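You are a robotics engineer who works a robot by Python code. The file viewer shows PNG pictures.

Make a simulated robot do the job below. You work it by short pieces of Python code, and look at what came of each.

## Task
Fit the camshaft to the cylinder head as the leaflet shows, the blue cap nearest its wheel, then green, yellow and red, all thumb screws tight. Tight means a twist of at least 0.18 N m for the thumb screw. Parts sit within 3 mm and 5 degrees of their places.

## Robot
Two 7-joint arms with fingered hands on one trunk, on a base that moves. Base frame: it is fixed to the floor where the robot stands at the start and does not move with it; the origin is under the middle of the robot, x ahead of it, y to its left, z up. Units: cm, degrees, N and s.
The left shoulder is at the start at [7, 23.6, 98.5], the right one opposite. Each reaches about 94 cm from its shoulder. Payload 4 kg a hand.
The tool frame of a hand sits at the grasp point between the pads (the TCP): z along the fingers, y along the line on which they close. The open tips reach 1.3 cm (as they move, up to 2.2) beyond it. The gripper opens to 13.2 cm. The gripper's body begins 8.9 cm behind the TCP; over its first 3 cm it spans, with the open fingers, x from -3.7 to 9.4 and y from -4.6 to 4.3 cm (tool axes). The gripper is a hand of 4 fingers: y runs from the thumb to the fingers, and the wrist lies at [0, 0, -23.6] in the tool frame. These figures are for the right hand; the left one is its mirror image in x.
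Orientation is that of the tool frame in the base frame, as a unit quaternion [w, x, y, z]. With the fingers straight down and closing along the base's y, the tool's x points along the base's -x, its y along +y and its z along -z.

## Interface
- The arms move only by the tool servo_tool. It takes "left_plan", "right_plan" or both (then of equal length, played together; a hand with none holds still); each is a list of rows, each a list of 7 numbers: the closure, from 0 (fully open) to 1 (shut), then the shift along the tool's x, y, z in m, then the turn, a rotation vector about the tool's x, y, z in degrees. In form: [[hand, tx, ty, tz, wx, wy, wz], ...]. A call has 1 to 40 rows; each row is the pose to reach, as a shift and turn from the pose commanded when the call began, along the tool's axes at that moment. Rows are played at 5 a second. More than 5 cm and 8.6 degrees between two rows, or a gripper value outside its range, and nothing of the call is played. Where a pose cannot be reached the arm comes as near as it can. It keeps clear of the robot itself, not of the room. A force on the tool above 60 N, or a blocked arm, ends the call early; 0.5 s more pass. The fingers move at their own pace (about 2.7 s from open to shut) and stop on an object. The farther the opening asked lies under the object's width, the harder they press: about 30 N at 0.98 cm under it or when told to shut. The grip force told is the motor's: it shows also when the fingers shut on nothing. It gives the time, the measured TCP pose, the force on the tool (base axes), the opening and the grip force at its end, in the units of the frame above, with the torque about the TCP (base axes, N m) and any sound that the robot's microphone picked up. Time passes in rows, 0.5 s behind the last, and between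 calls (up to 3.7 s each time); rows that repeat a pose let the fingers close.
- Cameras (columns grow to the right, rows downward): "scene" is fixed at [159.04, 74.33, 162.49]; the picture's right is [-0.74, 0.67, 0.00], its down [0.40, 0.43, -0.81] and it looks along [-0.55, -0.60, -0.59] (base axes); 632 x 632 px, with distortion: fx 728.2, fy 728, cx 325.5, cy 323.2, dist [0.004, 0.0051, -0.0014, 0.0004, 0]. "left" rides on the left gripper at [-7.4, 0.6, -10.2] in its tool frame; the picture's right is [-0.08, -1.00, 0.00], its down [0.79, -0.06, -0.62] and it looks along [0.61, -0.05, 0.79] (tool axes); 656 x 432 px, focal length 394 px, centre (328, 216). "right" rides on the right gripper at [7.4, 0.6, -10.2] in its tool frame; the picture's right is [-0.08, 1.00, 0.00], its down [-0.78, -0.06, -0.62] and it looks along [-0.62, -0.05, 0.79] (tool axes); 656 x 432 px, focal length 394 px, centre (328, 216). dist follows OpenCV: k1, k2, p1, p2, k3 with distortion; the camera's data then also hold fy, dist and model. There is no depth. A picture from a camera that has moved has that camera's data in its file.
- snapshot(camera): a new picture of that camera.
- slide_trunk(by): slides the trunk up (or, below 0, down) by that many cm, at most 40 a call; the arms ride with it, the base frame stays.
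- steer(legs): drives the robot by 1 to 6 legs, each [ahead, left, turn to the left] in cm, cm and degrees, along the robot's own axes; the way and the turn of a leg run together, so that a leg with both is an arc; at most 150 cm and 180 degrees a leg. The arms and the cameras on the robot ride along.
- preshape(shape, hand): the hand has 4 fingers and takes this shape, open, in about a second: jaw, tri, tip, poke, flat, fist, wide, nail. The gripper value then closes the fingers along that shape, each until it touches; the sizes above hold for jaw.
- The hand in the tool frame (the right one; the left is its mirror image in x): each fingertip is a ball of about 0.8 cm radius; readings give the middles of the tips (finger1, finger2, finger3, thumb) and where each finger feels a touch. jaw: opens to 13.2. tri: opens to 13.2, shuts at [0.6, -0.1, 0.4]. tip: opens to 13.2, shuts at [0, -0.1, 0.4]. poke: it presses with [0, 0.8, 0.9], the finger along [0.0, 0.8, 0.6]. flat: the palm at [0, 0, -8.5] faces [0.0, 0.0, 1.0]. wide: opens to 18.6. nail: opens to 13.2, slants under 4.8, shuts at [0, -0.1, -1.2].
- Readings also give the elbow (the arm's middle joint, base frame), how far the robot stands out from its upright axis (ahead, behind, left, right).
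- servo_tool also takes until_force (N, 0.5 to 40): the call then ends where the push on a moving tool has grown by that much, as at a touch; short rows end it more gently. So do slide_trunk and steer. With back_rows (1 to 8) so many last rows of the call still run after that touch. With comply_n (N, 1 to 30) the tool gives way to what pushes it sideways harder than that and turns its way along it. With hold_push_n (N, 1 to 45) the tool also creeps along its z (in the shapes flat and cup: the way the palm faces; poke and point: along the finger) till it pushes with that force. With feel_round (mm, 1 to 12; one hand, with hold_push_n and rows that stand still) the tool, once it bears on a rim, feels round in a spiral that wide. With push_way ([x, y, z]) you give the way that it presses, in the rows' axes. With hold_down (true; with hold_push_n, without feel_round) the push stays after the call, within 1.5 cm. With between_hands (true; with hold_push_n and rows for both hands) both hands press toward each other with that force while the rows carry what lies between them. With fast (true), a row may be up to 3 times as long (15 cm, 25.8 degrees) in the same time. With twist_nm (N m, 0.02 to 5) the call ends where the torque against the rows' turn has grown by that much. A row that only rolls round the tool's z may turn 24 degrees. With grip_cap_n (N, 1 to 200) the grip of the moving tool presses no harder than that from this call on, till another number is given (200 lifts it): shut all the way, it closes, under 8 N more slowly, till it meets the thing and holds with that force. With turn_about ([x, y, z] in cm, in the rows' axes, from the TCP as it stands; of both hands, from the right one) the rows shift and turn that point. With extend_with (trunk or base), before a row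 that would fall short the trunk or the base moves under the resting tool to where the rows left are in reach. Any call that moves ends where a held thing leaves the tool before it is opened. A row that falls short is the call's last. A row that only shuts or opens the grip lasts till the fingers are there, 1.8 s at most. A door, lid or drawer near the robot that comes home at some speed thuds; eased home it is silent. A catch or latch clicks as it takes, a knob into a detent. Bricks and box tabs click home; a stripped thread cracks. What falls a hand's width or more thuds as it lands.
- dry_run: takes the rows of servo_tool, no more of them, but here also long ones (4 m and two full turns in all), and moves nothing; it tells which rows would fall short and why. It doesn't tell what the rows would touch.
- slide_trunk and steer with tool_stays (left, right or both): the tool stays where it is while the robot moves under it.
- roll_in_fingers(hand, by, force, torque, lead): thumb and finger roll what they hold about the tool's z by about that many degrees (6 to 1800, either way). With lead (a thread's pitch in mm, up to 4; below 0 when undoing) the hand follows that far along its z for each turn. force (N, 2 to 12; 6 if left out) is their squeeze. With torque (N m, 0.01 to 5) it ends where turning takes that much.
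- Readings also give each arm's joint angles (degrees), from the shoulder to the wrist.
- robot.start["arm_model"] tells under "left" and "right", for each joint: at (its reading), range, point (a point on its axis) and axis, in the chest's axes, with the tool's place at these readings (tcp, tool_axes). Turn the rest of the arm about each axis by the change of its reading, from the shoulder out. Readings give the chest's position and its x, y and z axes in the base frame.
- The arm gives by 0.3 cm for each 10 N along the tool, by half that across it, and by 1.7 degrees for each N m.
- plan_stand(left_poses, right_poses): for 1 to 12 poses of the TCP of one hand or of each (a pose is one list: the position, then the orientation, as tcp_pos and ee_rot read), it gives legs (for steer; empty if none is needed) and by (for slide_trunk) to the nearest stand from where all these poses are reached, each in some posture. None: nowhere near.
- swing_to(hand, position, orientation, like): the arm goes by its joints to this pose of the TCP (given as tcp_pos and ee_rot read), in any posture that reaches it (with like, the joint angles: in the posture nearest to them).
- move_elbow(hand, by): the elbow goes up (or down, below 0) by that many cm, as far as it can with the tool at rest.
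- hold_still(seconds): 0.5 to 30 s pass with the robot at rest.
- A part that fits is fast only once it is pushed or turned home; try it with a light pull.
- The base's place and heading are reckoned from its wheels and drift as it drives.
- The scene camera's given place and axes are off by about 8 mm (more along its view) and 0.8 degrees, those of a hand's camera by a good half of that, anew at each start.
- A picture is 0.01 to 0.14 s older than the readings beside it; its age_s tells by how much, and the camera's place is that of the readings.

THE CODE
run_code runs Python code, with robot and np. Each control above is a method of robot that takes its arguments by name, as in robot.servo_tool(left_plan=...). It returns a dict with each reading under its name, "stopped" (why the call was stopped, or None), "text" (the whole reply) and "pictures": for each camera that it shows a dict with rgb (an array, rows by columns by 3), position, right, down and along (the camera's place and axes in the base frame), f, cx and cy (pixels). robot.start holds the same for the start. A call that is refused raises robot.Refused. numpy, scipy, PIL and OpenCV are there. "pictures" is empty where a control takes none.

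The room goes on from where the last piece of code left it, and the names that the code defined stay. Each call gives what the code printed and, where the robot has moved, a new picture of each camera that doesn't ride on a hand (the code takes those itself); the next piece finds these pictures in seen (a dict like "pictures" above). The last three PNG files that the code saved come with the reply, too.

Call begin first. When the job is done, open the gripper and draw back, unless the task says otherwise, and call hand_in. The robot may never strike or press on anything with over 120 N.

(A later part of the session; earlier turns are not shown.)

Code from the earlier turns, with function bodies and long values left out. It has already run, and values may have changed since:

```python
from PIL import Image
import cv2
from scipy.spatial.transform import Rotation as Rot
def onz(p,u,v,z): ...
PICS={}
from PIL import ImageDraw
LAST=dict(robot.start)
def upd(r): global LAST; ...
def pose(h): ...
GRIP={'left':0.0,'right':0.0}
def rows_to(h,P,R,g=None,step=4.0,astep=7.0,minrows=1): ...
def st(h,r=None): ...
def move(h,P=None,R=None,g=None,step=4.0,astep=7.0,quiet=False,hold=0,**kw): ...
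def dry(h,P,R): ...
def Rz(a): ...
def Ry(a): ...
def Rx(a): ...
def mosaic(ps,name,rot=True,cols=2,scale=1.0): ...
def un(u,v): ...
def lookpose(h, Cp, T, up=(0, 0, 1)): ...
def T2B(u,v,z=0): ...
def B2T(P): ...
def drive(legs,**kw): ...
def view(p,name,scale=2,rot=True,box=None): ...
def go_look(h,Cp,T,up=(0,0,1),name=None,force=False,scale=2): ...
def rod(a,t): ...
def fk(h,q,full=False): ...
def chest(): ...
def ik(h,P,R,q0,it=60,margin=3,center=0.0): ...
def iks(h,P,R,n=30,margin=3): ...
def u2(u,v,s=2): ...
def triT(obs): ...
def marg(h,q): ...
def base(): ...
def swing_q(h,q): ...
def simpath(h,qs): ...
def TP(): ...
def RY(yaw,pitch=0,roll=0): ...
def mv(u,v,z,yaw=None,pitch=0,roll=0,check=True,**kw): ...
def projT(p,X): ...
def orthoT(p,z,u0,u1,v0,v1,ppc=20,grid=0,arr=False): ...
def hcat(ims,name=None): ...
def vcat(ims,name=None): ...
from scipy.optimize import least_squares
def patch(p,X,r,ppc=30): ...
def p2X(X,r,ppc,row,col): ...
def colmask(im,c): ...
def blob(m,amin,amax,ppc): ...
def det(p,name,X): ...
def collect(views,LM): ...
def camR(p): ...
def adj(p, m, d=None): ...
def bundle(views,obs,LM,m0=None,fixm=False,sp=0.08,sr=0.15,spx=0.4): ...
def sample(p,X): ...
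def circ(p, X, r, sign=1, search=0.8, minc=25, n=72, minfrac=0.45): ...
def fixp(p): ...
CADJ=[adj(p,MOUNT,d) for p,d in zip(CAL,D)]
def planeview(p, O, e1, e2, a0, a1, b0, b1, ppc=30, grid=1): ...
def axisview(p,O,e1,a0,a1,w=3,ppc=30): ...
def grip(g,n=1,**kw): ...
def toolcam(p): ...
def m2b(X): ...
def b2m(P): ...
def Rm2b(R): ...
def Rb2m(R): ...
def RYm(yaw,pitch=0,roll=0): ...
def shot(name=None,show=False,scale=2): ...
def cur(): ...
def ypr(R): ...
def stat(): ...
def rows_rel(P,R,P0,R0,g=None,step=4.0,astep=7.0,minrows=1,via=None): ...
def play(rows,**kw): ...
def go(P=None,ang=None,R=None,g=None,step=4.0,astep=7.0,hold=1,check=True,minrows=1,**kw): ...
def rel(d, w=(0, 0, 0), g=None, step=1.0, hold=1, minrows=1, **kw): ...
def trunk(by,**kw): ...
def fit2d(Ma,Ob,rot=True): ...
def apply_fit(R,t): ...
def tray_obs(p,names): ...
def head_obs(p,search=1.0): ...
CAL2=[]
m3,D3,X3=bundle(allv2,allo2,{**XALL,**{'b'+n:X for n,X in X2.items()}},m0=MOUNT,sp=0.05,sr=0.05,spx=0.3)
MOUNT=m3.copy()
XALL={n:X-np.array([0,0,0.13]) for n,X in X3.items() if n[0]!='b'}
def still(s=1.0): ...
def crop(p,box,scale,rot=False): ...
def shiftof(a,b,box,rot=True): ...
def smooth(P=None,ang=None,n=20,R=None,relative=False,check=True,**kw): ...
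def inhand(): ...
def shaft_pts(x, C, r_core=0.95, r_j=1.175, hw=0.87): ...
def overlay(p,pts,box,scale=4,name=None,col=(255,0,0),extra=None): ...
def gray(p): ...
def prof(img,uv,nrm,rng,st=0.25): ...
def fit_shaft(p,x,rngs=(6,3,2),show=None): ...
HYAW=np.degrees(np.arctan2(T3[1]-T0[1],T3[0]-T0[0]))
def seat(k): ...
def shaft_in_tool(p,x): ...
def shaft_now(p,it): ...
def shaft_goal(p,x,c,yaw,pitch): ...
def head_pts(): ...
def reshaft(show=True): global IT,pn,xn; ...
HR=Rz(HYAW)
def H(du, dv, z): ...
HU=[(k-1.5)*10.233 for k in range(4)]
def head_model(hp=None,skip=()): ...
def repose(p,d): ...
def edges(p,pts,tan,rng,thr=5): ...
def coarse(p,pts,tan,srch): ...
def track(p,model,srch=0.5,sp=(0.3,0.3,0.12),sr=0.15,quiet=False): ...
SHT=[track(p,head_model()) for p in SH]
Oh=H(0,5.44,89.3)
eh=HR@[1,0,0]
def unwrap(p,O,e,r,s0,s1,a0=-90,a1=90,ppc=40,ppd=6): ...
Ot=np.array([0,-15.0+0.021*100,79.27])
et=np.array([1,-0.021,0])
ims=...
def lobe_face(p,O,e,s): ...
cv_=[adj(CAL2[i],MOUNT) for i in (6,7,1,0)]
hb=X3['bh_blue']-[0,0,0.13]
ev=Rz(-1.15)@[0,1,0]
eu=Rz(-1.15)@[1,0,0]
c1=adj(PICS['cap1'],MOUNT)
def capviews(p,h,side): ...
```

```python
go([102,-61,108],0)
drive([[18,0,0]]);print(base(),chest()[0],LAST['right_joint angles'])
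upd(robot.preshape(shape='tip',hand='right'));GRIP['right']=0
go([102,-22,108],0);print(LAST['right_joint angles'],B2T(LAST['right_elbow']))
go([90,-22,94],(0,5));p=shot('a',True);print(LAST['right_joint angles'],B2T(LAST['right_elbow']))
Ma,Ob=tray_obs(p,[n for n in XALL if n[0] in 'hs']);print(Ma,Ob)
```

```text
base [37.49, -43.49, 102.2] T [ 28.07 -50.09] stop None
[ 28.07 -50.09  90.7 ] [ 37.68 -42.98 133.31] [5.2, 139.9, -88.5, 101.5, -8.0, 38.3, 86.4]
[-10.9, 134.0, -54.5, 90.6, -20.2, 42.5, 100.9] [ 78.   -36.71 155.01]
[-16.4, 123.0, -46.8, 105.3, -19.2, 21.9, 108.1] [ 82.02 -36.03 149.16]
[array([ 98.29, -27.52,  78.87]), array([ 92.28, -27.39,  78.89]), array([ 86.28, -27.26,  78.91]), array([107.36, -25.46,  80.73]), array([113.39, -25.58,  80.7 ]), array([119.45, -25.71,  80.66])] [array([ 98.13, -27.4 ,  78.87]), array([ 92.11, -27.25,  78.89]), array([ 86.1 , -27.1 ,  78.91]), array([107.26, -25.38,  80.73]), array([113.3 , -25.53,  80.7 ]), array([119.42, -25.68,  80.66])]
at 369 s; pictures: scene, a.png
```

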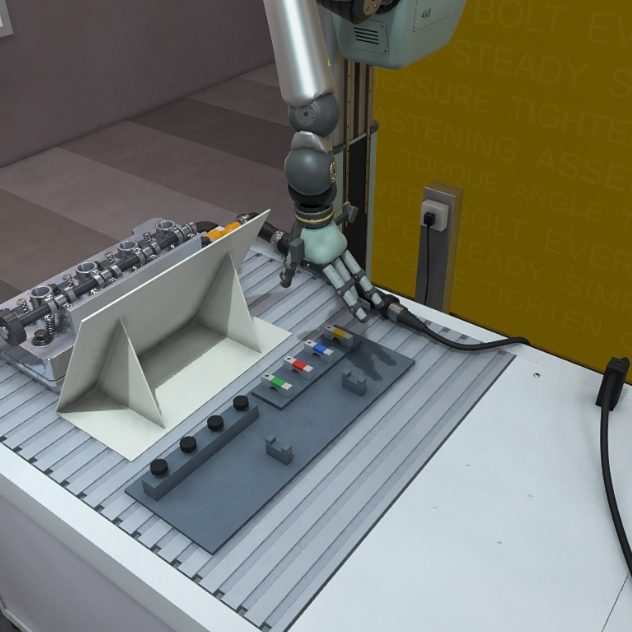

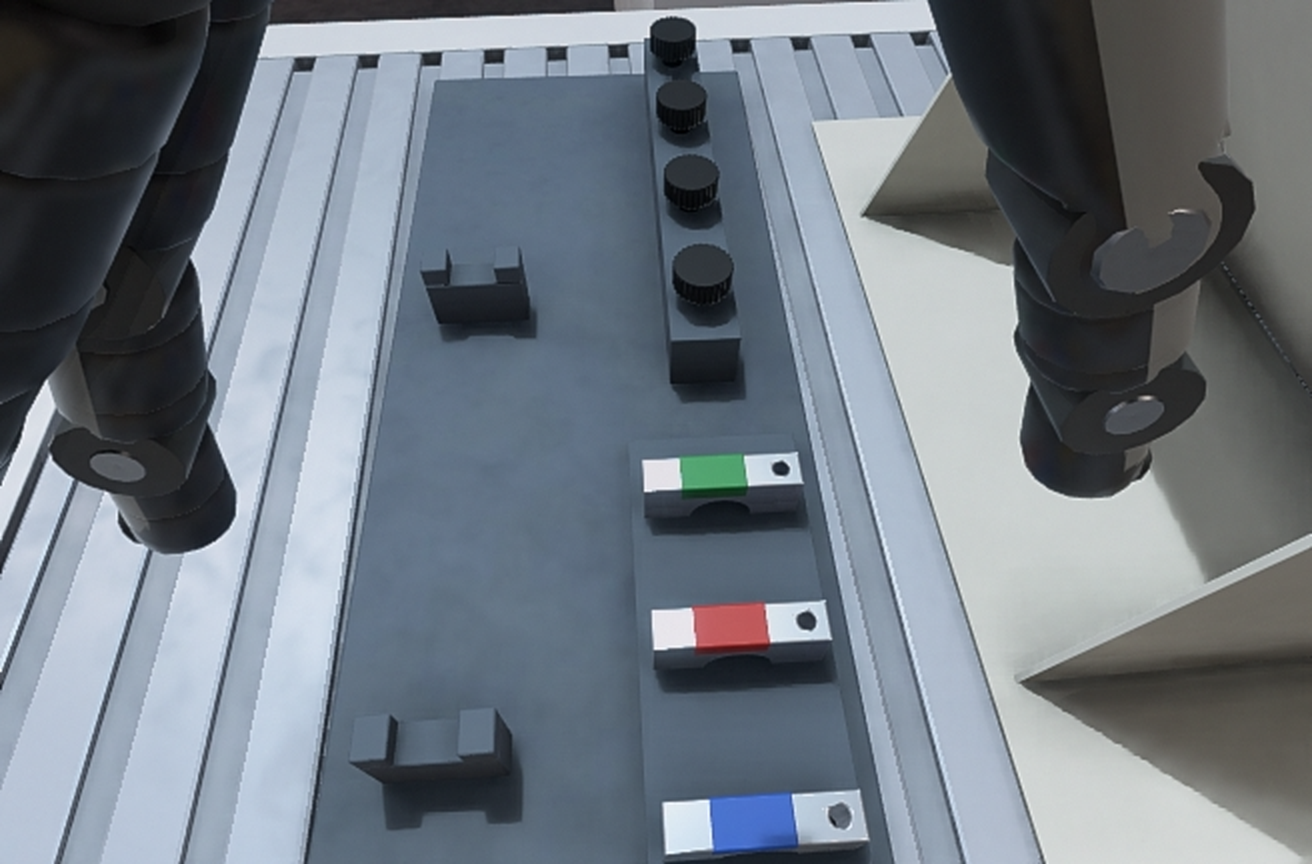

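```python
apply_fit(*fit2d(Ma,Ob))
def cap_model(side=-1,bottom=True,ends=True):
    P=[];T=[]
    def add(p,t):P.append(p);T.append(t)
    for y in np.arange(-2.8,2.81,0.2):
        for x in(-0.7,0.7):add([x,y,2.2],[0,1,0])
    for x in np.arange(-0.5,0.51,0.125):
        for y in(-0.89,1.61):add([x,y,2.2],[1,0,0])
        if ends:
            for y in(-3,3):add([x,y,2.2],[1,0,0])
    for a in np.radians(np.arange(0,360,30)):add([0.33*np.cos(a),-2.24+0.33*np.sin(a),2.2],[-np.sin(a),np.cos(a),0])
    s=0.7*side
    for y in np.arange(-0.7,1.5,0.15):add([s,y,1.45],[0,1,0])
    for z in np.arange(1.6,2.1,0.12):
        for y in(-0.89,1.61):add([s,y,z],[0,0,1])
    if bottom:
        for y in np.arange(1.4,2.9,0.2):
            for g in(-1,1):add([s,g*y,0],[0,1,0])
        for a in np.radians(np.arange(15,166,10)):add([s,1.19*np.cos(a),1.19*np.sin(a)],[0,-np.sin(a),np.cos(a)])
        for z in np.arange(0.2,1.0,0.2):
            for y in(-3,3):add([s,y,z],[0,0,1])
    return np.array(P,float),np.array(T,float)
def Rx6(x): return Rz(x[3])@Ry(x[4])@Rx(x[5])
def place(model,x):
    R=Rx6(x);return model[0]@R.T+np.array(x[:3]),model[1]@R.T
def fit_obj(p,model,x0,sig=(0.3,0.3,0.3,3,3,3),srch=0.4,rngs=(4,2.5,1.5),quiet=False,prior=None):
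    x0=np.array(x0,float);x=x0.copy();sig=np.array(sig,float)
    if srch:
        pts,tan=place(model,x);x[:3]-=coarse(p,pts,tan,srch)
    if prior is None:prior=x0
    for rng in rngs:
        tg,nr,ok=edges(p,*place(model,x),rng,thr=2.5)
        f=lambda y:np.r_[((projT(p,place(model,y)[0][ok])-tg[ok])*nr[ok]).sum(1)/2.0,(y-prior)/sig*0.25]
        s=least_squares(f,x,loss='cauchy',f_scale=0.3);x=s.x
    if not quiet:print('obj',x,'inl',(np.abs(s.fun[:-6]*2)<0.7).sum(),'/',ok.sum())
    return x
def cap_home(c):
    h=XALL['h_'+c];return np.array([h[0]+0.045,h[1]+2.24,78.89-2.2,-1.15,0,0])
def cap_hover(c):
    x=cap_home(c)
    go([x[0],x[1],85],(x[3],0,4),g=0.42)
    go([x[0],x[1],81.5],(x[3],0,4),step=1.5)
    p=shot();x=fit_obj(p,cap_model(),x,sig=(0.3,0.3,0.08,1,0.3,0.3))
    print('TCP',p['P'],ypr(p['R']));overlay(p,place(cap_model(),x)[0],(150,130,500,380),3,'o');return p,x
p,xc=cap_hover('blue')
```

```text
fit: rot -0.23 shift at centre [-0.12  0.1   0.  ] res [0.04 0.04 0.05 0.01 0.03 0.09]
obj [ 86.43 -25.    76.61  -0.96   0.54   0.32] inl 141 / 170
TCP [ 86.4  -25.15  81.55] [-1.28 -0.22  3.75]
at 372 s; pictures: scene, o.png
```

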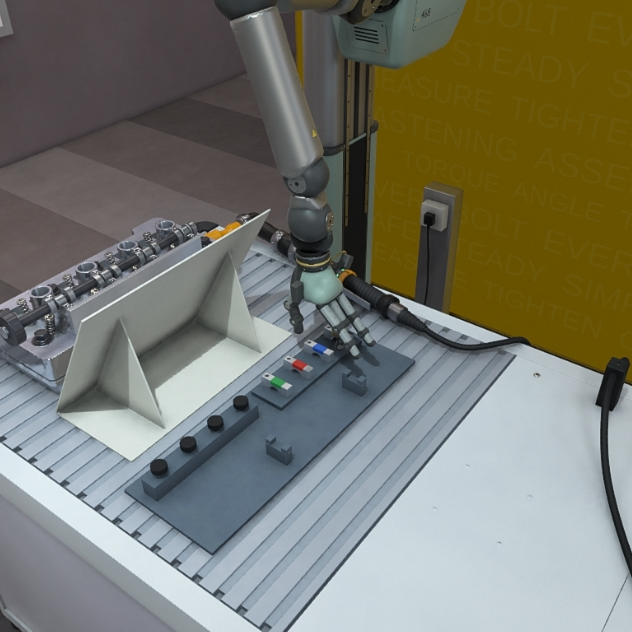

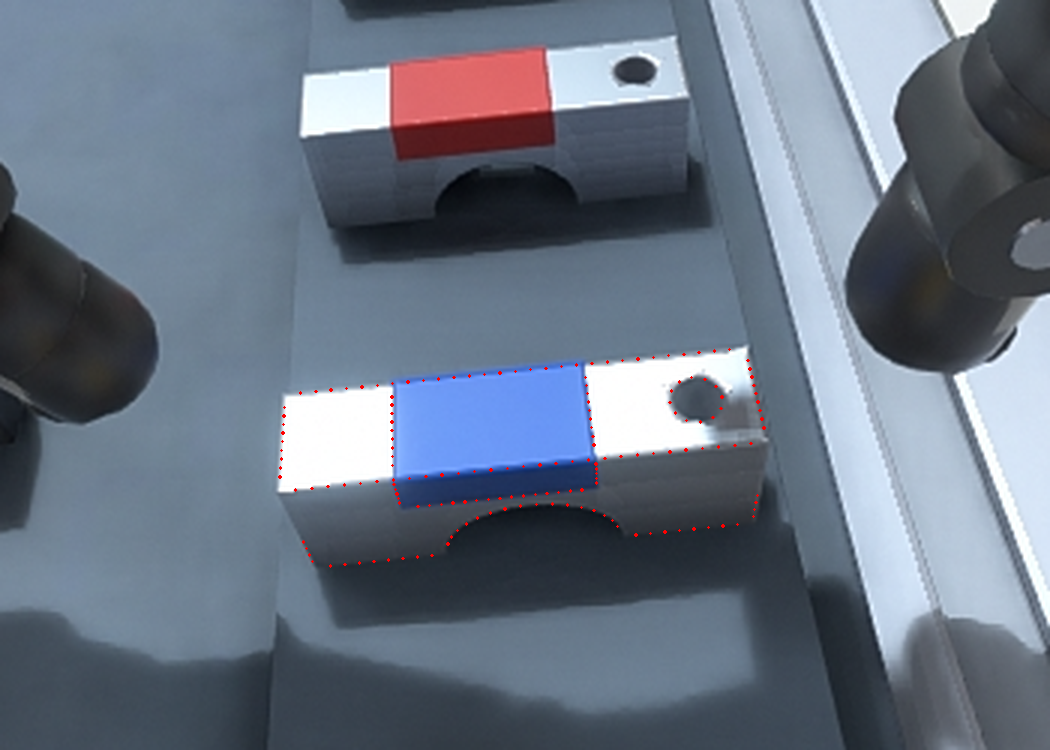

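```python
def obj_in_tool(p,x): return p['R'].T@(np.array(x[:3])-p['P']),p['R'].T@Rx6(x)
def obj_now(p,it): return np.r_[p['P']+p['R']@it[0],Rot.from_matrix(p['R']@it[1]).as_euler('ZYX',degrees=True)]
def cap_descend(p,xc):
    d=np.array(xc[:3])+[0,0.05,1.9]-p['P'];print('d',d)
    rel(d,w=(0,0,xc[3]-ypr(p['R'])[0]),step=0.8,until_force=4)
    p=shot();x=fit_obj(p,cap_model(),xc,sig=(0.3,0.3,0.1,1,0.3,0.3));e=np.array(x[:3])+[0,0.05,1.9]-p['P'];print('left to go',e)
    if np.abs(e).max()>0.07:
        rel(e,until_force=4);p=shot();x=fit_obj(p,cap_model(),x,sig=(0.3,0.3,0.1,1,0.3,0.3));print('left to go',np.array(x[:3])+[0,0.05,1.9]-p['P'])
    return p,x
p,xc=cap_descend(p,xc);ITC=obj_in_tool(p,xc)
a=overlay(p,place(cap_model(),xc)[0],(150,130,500,330),3)
grip(0.5,1,grip_cap_n=20);grip(1.0,3);stat();print(LAST['right_fingertips'],LAST['right_touch'],still(0.5))
for k in range(3):
    rel([0,0,0.5],step=0.25);print(still(0.5))
rel([0,0,3],step=1)
p=shot('capup');x=fit_obj(p,cap_model(),obj_now(p,ITC),sig=(0.2,0.2,0.2,3,5,3));ITC=obj_in_tool(p,x);print(ITC[0])
b=overlay(p,place(cap_model(),x)[0],(150,130,500,330),3);vcat([a,b],'o');view(p,'a')
```

```text
d [ 0.03  0.2  -3.04]
obj [ 86.43 -25.02  76.59  -0.5    0.34   0.61] inl 125 / 158
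left to go [-0.    0.   -0.16]
obj [ 86.5  -24.96  76.5   -0.48  -0.35   0.64] inl 130 / 156
left to go [-0.03  0.03  0.01]
P [ 86.57 -24.86  78.43] ypr [-0.78 -0.02  4.04] F [0.86 1.77 0.4 ] M [ 0.   -0.05  0.05] w 5.43 gf 19.9 q [-23  99 -41 102 -21  -4 100] None
[[2.28, 8.93, -0.23], [-0.04, 3.42, 0.54], [-2.35, 9.46, -0.59], [0.02, -3.86, 0.28]] [None, [0.05, 2.88, 0.37], [-2.31, 9.02, -0.34], [-0.03, -3.05, 0.4]] (array([0.54, 2.  , 0.23]), array([0.07, 0.01, 0.04]))
(array([0.61, 0.76, 0.95]), array([ 0.07, -0.01,  0.01]))
(array([0.09, 1.07, 1.47]), array([ 0.18, -0.06,  0.02]))
(array([-0.35,  0.03, -0.49]), array([-0.03,  0.02,  0.01]))
obj [ 86.4  -24.8   81.26  -1.01   0.2    0.19] inl 122 / 163
[ 0.09 -0.07  1.68]
at 382 s; pictures: scene, o.png, a.png
```

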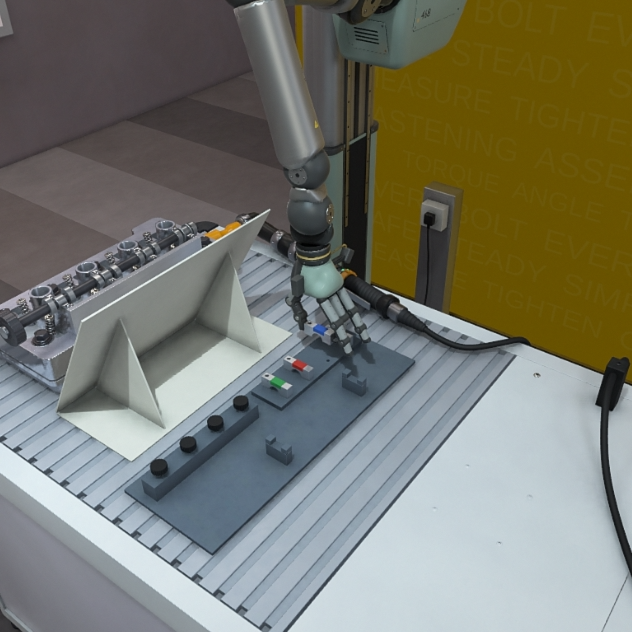

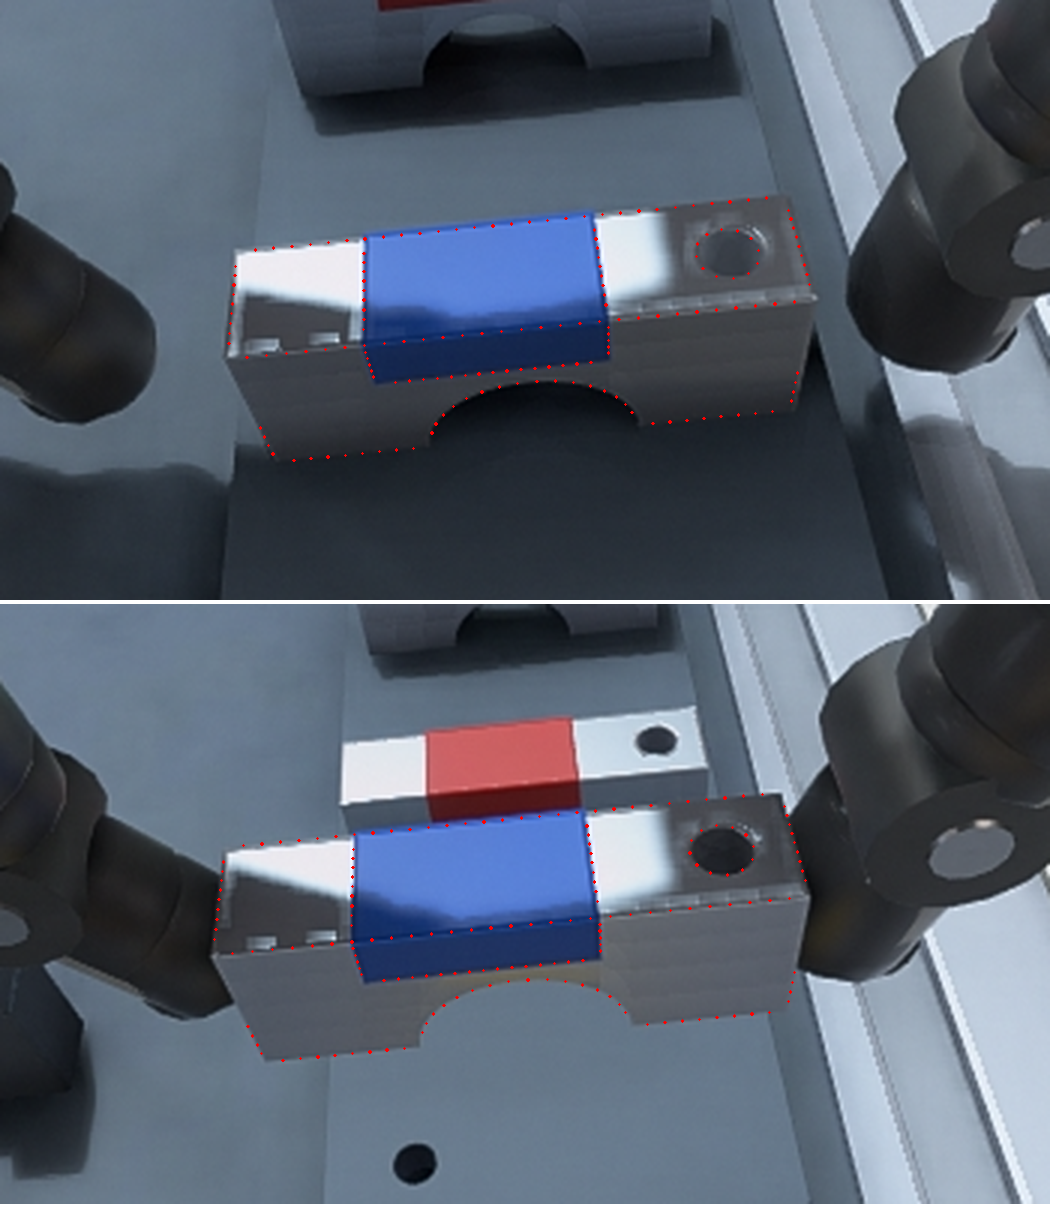

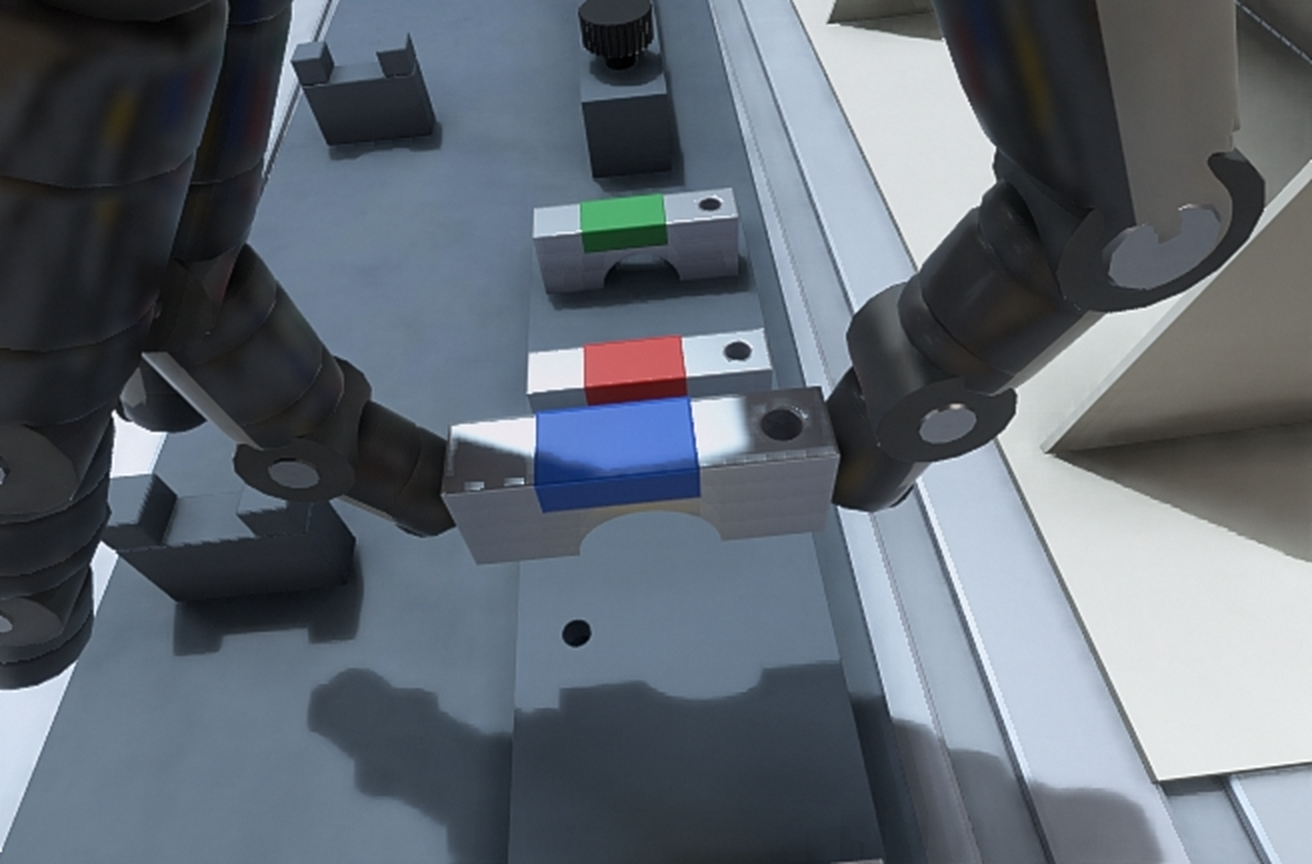

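```python
print(B2T(onz(p,*u2(577,633),76.6))-np.array(xc[:3]))
def seatcap(k): return np.r_[H(HU[k],5.45,89.29),HYAW,0,0]
def goal(p,x,xg):
    Dm=Rx6(xg)@Rx6(x).T
    return np.array(xg[:3])+Dm@(p['P']-np.array(x[:3])),Dm@p['R']
def trunk_to(z,**kw):
    by=z-chest()[0][2]
    if abs(by)>0.5:trunk(by,**kw)
go([96,-23,100],step=3);go([101,-24,108],step=3);go([103,-61,108],step=3);print(LAST['right_joint angles'])
trunk_to(125)
p=shot();xg=seatcap(3);xg[2]+=5
P,R=goal(p,obj_now(p,ITC),xg);go(P,R=R,step=2);stat()
p=shot('a',True);q=track(p,head_model(),srch=0.8)
x=fit_obj(q,cap_model(),obj_now(q,ITC),sig=(0.2,0.2,0.2,3,5,3));print(obj_in_tool(q,x)[0],ITC[0])
overlay(q,place(cap_model(),x)[0],(150,100,520,432),3,'o',extra=head_model()[0]);
```

```text
[-0.07  2.09  0.1 ]
[20.5, 138.0, -121.4, 90.1, 7.7, 45.3, 74.1]
P [113.71 -61.73  95.98] ypr [ 0.71 -0.16  3.88] F [ 0.1  -0.02 -0.2 ] M [ 0.   -0.04  0.  ] w 5.4 gf 19.7 q [  36  122 -130   58    6   57   75] None
track d [-0.11  0.09  0.01 -0.02 -0.04 -0.56] inl 89 / 107
obj [113.51 -61.6   94.34  -0.11  -0.32   0.1 ] inl 137 / 154
[ 0.09 -0.07  1.66] [ 0.09 -0.07  1.68]
at 392 s; pictures: scene, a.png, o.png
```

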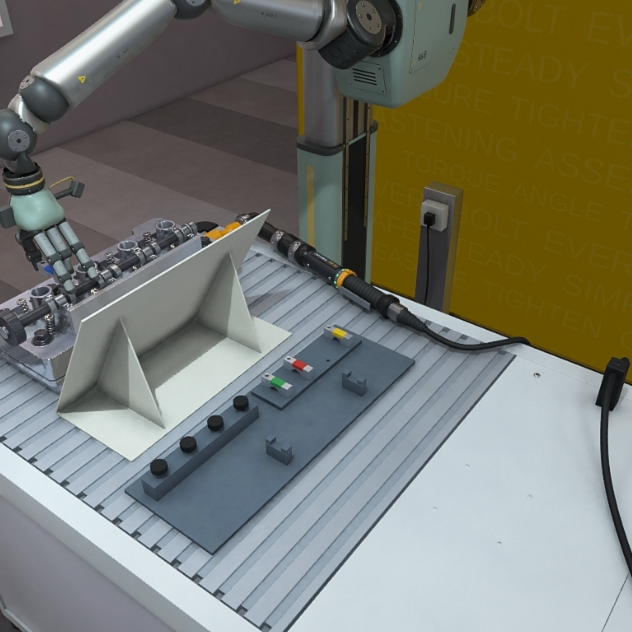

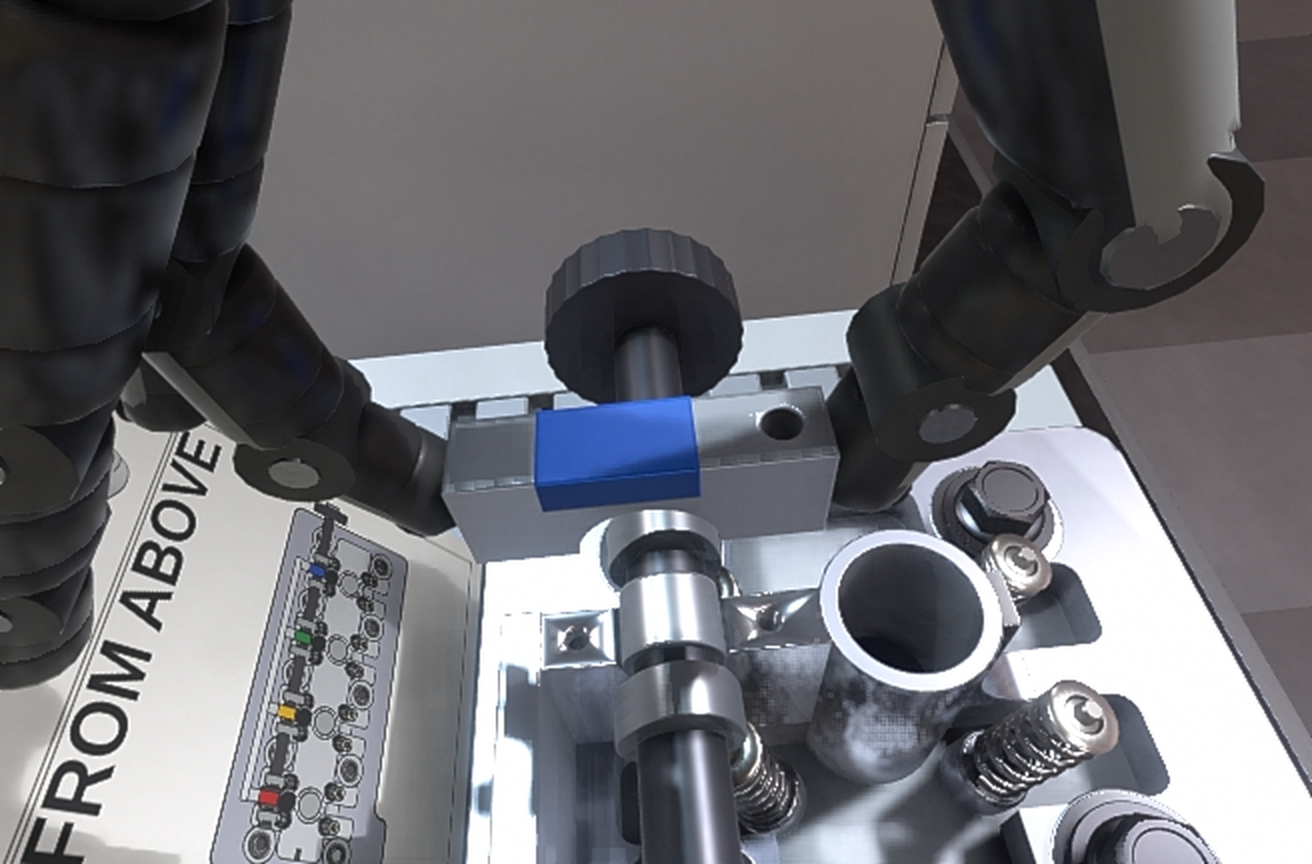

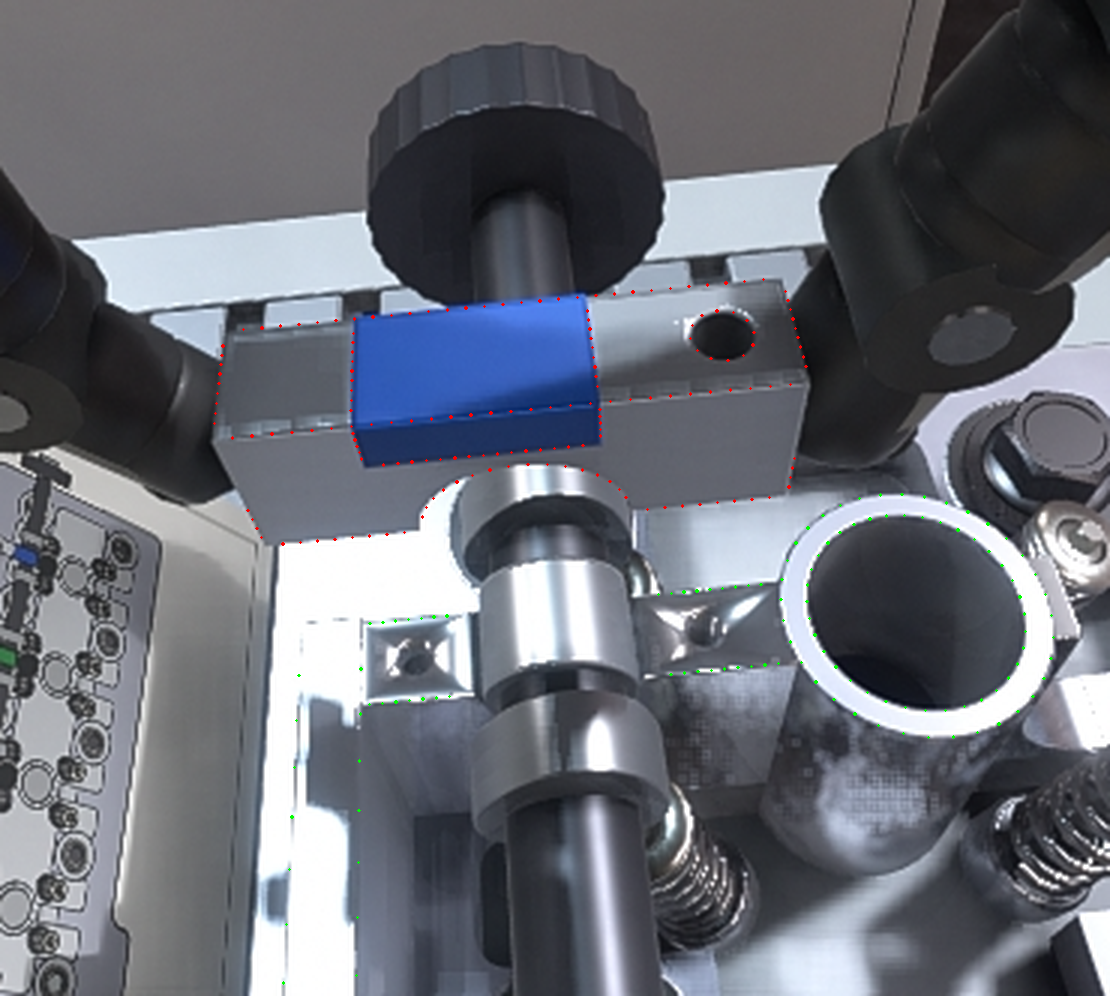

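```python
def seatcap(k): return np.r_[H(HU[k],5.44,89.29),HYAW,0,0]
def capsee(k,show=False,srch=0.35):
    global ITC
    p=shot();q=track(p,head_model(skip=SKIP),srch=srch,quiet=True)
    x=fit_obj(q,cap_model(),obj_now(q,ITC),sig=(0.15,0.15,0.15,2,3,2),srch=0.15,quiet=True);ITC=obj_in_tool(q,x)
    e=x-seatcap(k);print('cap-seat',e,'| intool',ITC[0],'| trk',q['d'][:3])
    if show:overlay(q,place(cap_model(),x)[0],(170,130,500,400),3,show,extra=head_model(skip=SKIP)[0])
    return q,x,e
def capalign(k,h,n=4,tol=0.04):
    for i in range(n):
        q,x,e=capsee(k)
        xg=seatcap(k);xg[2]+=h
        if i and np.abs(e[:2]).max()<tol and abs(e[2]-h)<0.2 and np.abs(e[3:]).max()<0.6:break
        if i==n-1:break
        P,R=goal(q,x,xg);w=Rot.from_matrix(R@q['R'].T).as_rotvec(degrees=True)
        rel(P-q['P'],w=w,step=0.6,hold=2,until_force=4)
    return q,x,e
SKIP=()
capalign(3,2.2,n=2);q,x,e=capalign(3,1.1);capsee(3,'o');
```

```text
cap-seat [-0.04  0.17  5.05 -0.28 -0.33  0.11] | intool [ 0.09 -0.07  1.66] | trk [-0.11  0.09  0.02]
cap-seat [ 0.15  0.09  2.08 -0.43  0.24 -0.08] | intool [ 0.09 -0.07  1.67] | trk [0.06 0.19 0.04]
cap-seat [ 0.15  0.09  2.09 -0.48  0.27 -0.07] | intool [ 0.09 -0.07  1.67] | trk [0.06 0.19 0.05]
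cap-seat [-0.06 -0.02  1.09  0.64  0.24 -0.42] | intool [ 0.1  -0.07  1.66] | trk [-0.08  0.1  -0.07]
cap-seat [-0.01  0.    1.07 -0.04 -0.17  0.39] | intool [ 0.1  -0.07  1.66] | trk [-0.03 -0.02 -0.06]
cap-seat [ 0.03  0.    1.01 -0.29 -0.11  0.08] | intool [ 0.1  -0.07  1.66] | trk [ 0.01 -0.01 -0.12]
at 396 s; pictures: scene, o.png
```

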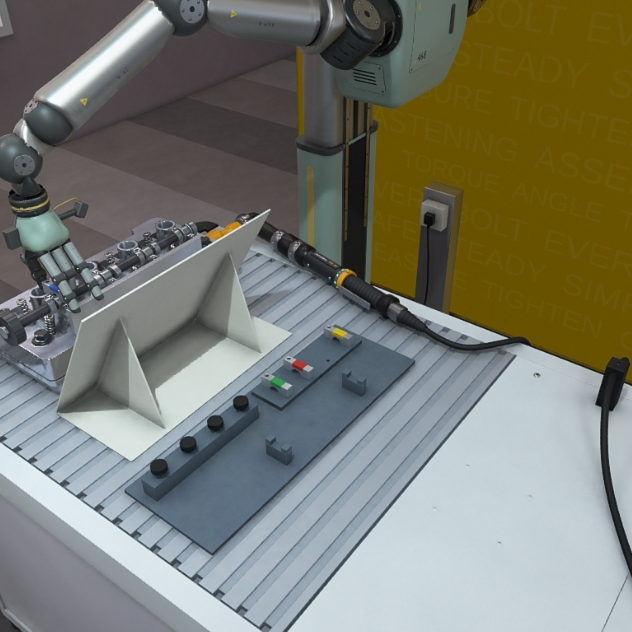

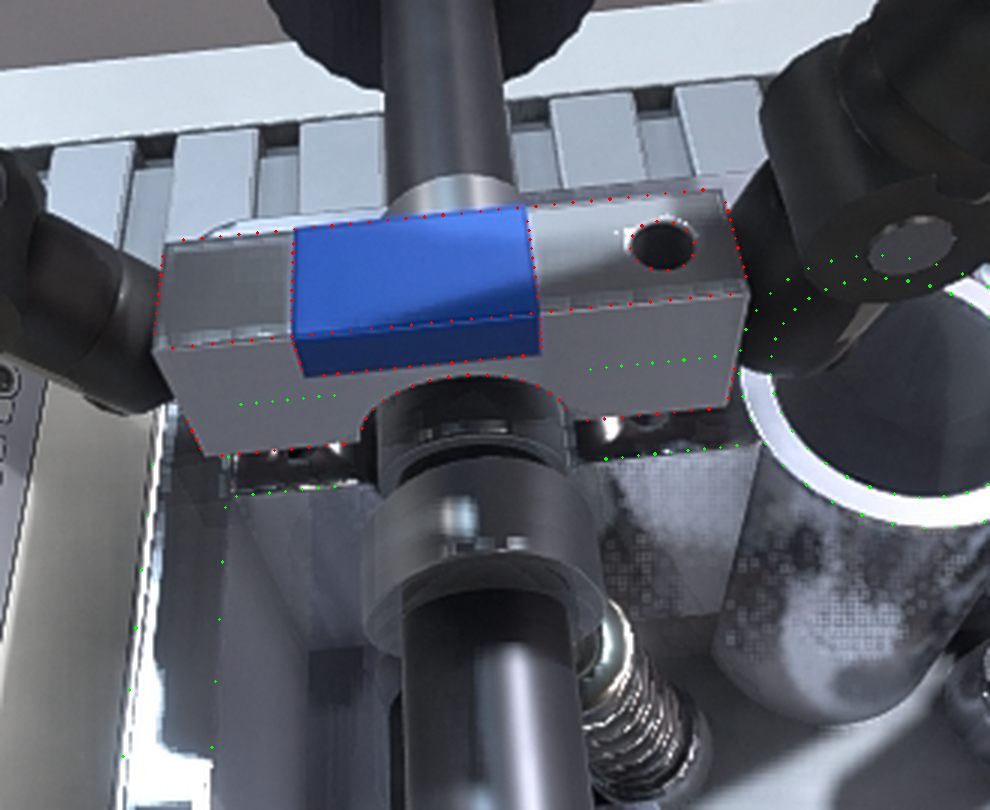

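```python
def cap_lower(k,n=8,fmax=4):
    for i in range(n):
        q,x,e=capsee(k)
        c=-e[:2]*0.6 if e[2]>0.55 else np.zeros(2)
        rel([c[0],c[1],-0.2],hold=3)
        F=Rb2m(np.array(LAST['right_mean force']));print('   F',F,'M',Rb2m(np.array(LAST['right_moment'])),LAST['text'].count('sound'))
        if F[2]>fmax:break
    return capsee(k,'o')
cap_lower(3);print(LAST['right_touch'])
```

```text
cap-seat [-0.03  0.01  1.07  0.16 -0.16  0.41] | intool [ 0.1  -0.06  1.66] | trk [-0.04 -0.02 -0.06]
   F [ 0.26  0.24 -0.21] M [-0.01 -0.03  0.02] 0
cap-seat [ 0.05 -0.03  0.9  -0.06 -0.2   0.31] | intool [ 0.1  -0.07  1.66] | trk [-0.08 -0.01 -0.12]
   F [ 0.02 -0.02 -0.8 ] M [-0.01  0.05  0.03] 0
cap-seat [-0.05 -0.03  0.77  0.02 -0.28  0.39] | intool [ 0.1  -0.07  1.66] | trk [-0.13  0.11  0.04]
   F [ 0.45 -0.03 -0.34] M [ 0.04  0.02 -0.02] 0
cap-seat [ 0.03 -0.02  0.53 -0.39 -0.5   0.35] | intool [ 0.1  -0.07  1.66] | trk [0.   0.13 0.02]
   F [-0.04 -0.   -0.52] M [-0.02  0.02  0.  ] 0
cap-seat [ 0.01  0.03  0.43  0.11 -0.18  0.45] | intool [ 0.1  -0.07  1.66] | trk [-0.09  0.04 -0.04]
   F [ 0.38  0.06 -0.37] M [-0.   -0.01  0.01] 0
cap-seat [ 0.02  0.03  0.14 -0.24  0.47  0.43] | intool [ 0.12 -0.07  1.66] | trk [-0.12  0.17  0.08]
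   F [0.84 0.31 1.86] M [-0.04  0.03  0.02] 0
cap-seat [ 0.08 -0.03  0.01 -0.87  0.76  0.27] | intool [ 0.12 -0.06  1.64] | trk [-0.05 -0.04 -0.02]
   F [0.34 0.25 4.49] M [-0.07 -0.02 -0.01] 0
cap-seat [ 0.1  -0.04 -0.01 -1.06  1.04  0.35] | intool [ 0.14 -0.06  1.62] | trk [-0.02 -0.06 -0.04]
[None, [-0.01, 2.89, 0.53], None, [-0.02, -3.13, 0.36]]
at 402 s; pictures: scene, o.png
```

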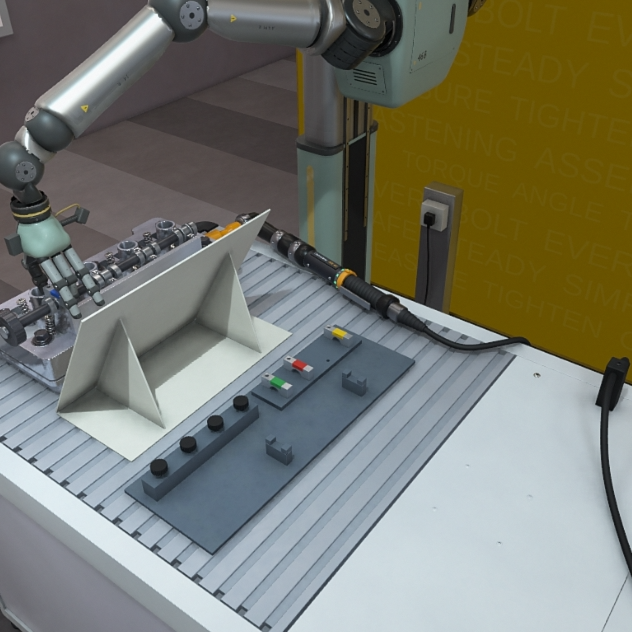

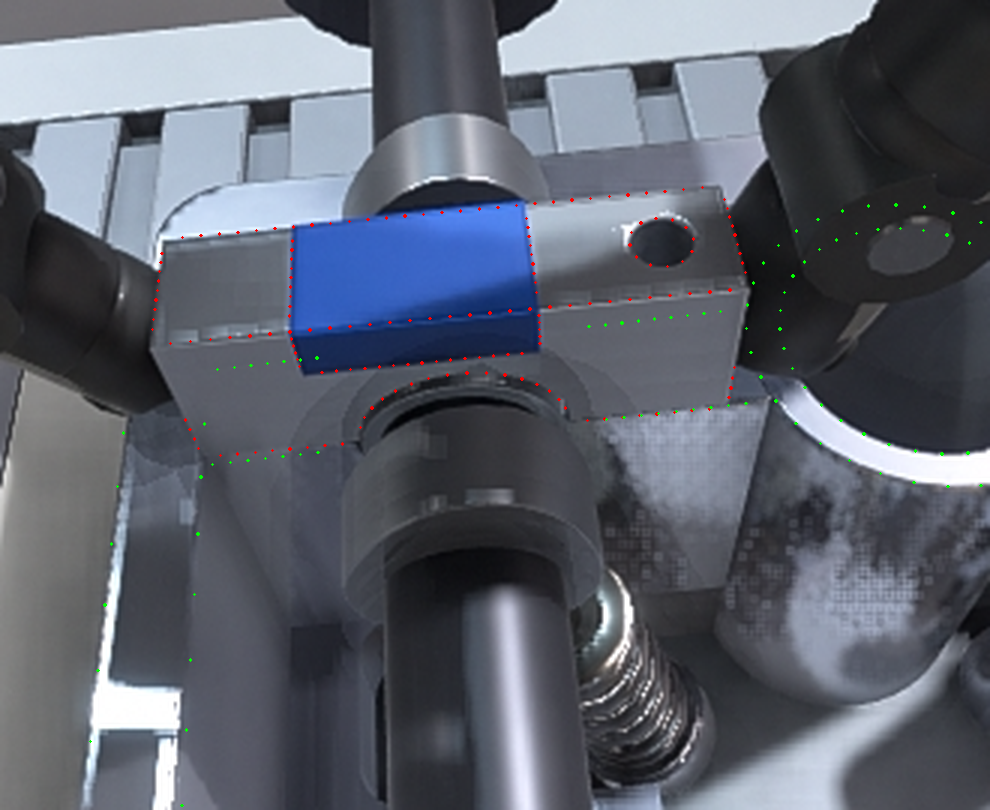

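```python
def cap_release(k):
    grip(0.52,3);print('open',LAST['right_gripper_width'],still(0.5));grip(0.42,2)
    rel([0,0,3],step=0.75)
def cap_check(k,name='o',pitch=25):
    s=seatcap(k)
    go([s[0]-1.0,s[1]-1,95],(0,pitch,0),g=0.2)
    p=shot();q=track(p,head_model(skip=SKIP+(k,)),srch=0.5)
    x=fit_obj(q,cap_model(bottom=False),s,sig=(0.2,0.2,0.1,2,1,1));print('cap-seat',x-s)
    overlay(q,place(cap_model(bottom=False),x)[0],(200,100,530,330),3,name,extra=head_model(skip=(0,1,2,3))[0]);return q,x
cap_release(3);q,x=cap_check(3,pitch=15);view(q,'a')
```

```text
open 6.37 (array([-0.14, -0.14,  0.51]), array([ 0.02,  0.02, -0.01]))
track d [-0.13  0.06 -0.03 -0.06 -0.04  0.05] inl 88 / 92
obj [113.51 -61.74  89.31   0.78   1.24   0.77] inl 103 / 118
cap-seat [-0.04  0.03  0.02  0.63  1.24  0.77]
at 409 s; pictures: scene, o.png, a.png
```

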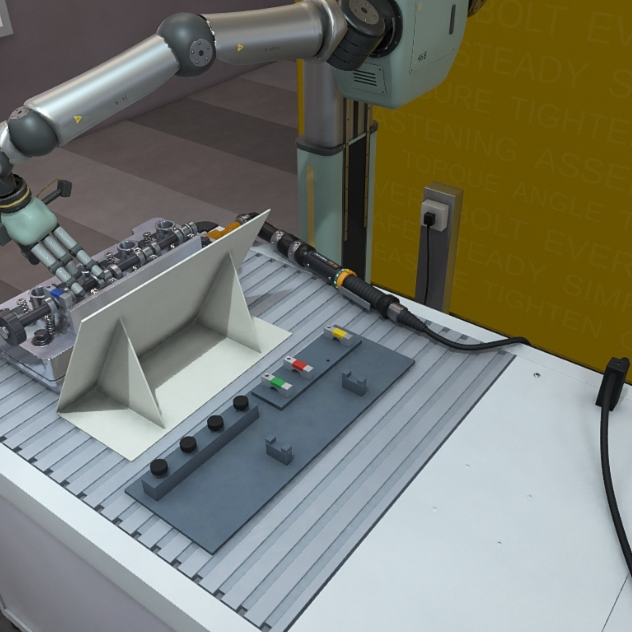

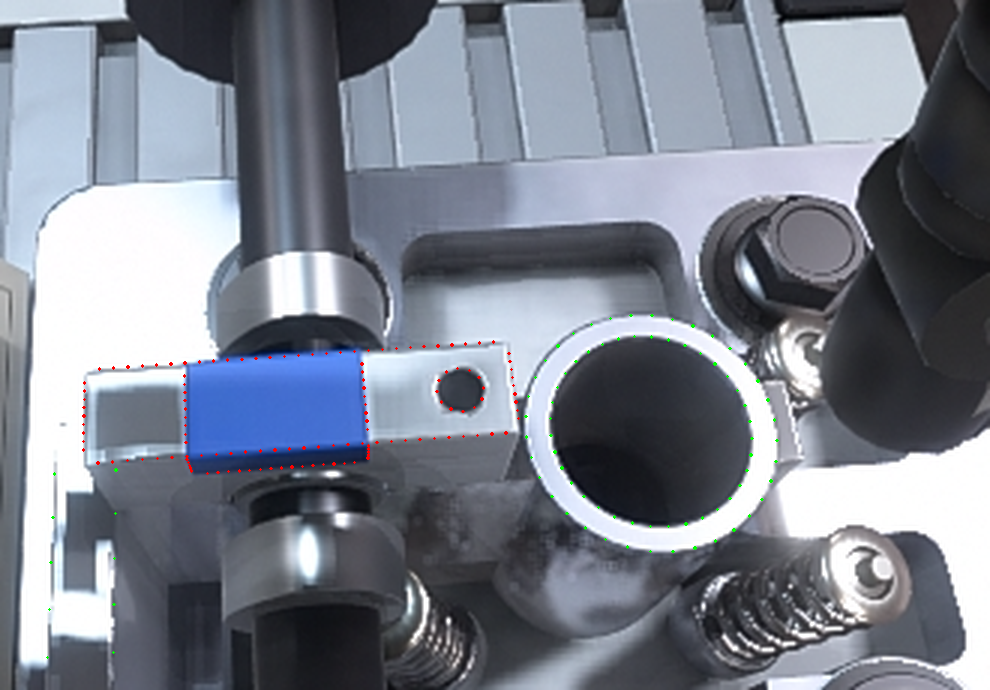

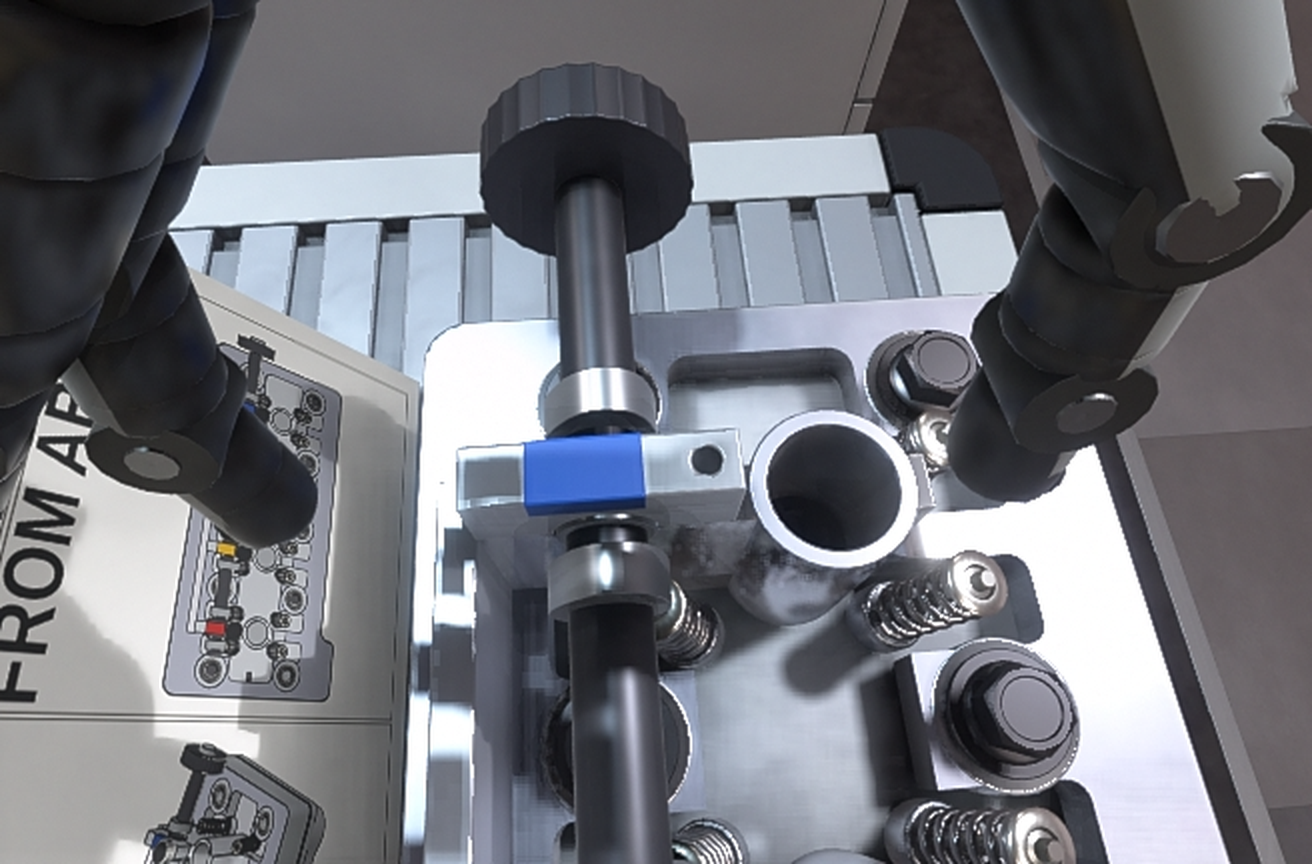

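```python
def to_tray():
    P,R=cur()
    go([min(max(P[0],100),104),-61,max(P[2],99)],0,step=3);trunk_to(133.5);go([103,-61,108],0,step=3);go([101,-23,108],0,step=3.5)
def to_head(R=None):
    P,_=cur()
    go([max(P[0],96),-23,100],step=3);go([101,-24,108],step=3);go([103,-61,108],step=3)
def cap_pick(c,roll=4):
    global ITC
    x=cap_home(c)
    go([x[0],x[1]+1,90],(x[3],0,roll),g=0.42)
    go([x[0],x[1],81.7],(x[3],0,roll),step=2)
    p=shot();xc=fit_obj(p,cap_model(),x,sig=(0.3,0.3,0.08,1,0.3,0.3),srch=0.6)
    p,xc=cap_descend(p,xc);ITC=obj_in_tool(p,xc)
    a=overlay(p,place(cap_model(),xc)[0],(150,130,500,330),2.5)
    grip(0.5,1,grip_cap_n=20);grip(1.0,3);print(LAST['right_gripper_width'],LAST['right_touch'],still(0.5))
    rel([0,0,1.5],step=0.3);print(still(0.5))
    rel([0,0,3],step=1)
    p=shot('capup');x=fit_obj(p,cap_model(),obj_now(p,ITC),sig=(0.2,0.2,0.2,3,5,3));ITC=obj_in_tool(p,x);print(ITC[0])
    b=overlay(p,place(cap_model(),x)[0],(150,130,500,330),2.5);vcat([a,b],'pick')
SKIP=(3,)
to_tray();cap_pick('green')
```

```text
obj [ 98.45 -25.14  76.64  -0.87   0.24  -0.13] inl 133 / 163
d [-0.34  0.29 -2.99]
obj [ 98.35 -25.3   76.69  -1.19  -1.12  -0.03] inl 127 / 164
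left to go [-0.04 -0.08  0.19]
obj [ 98.52 -25.25  76.62  -1.42  -1.14  -0.51] inl 145 / 165
left to go [ 0.1  -0.08 -0.04]
5.4 [None, [-0.05, 2.92, 0.5], None, [0.02, -3.06, 0.39]] (array([-0.21,  0.15,  0.16]), array([-0.  ,  0.03, -0.02]))
(array([-0.03, -0.11, -0.33]), array([0.02, 0.05, 0.03]))
obj [ 98.38 -25.02  81.29  -1.26   0.32   0.54] inl 131 / 159
[-0.09 -0.09  1.85]
at 429 s; pictures: scene, pick.png
```

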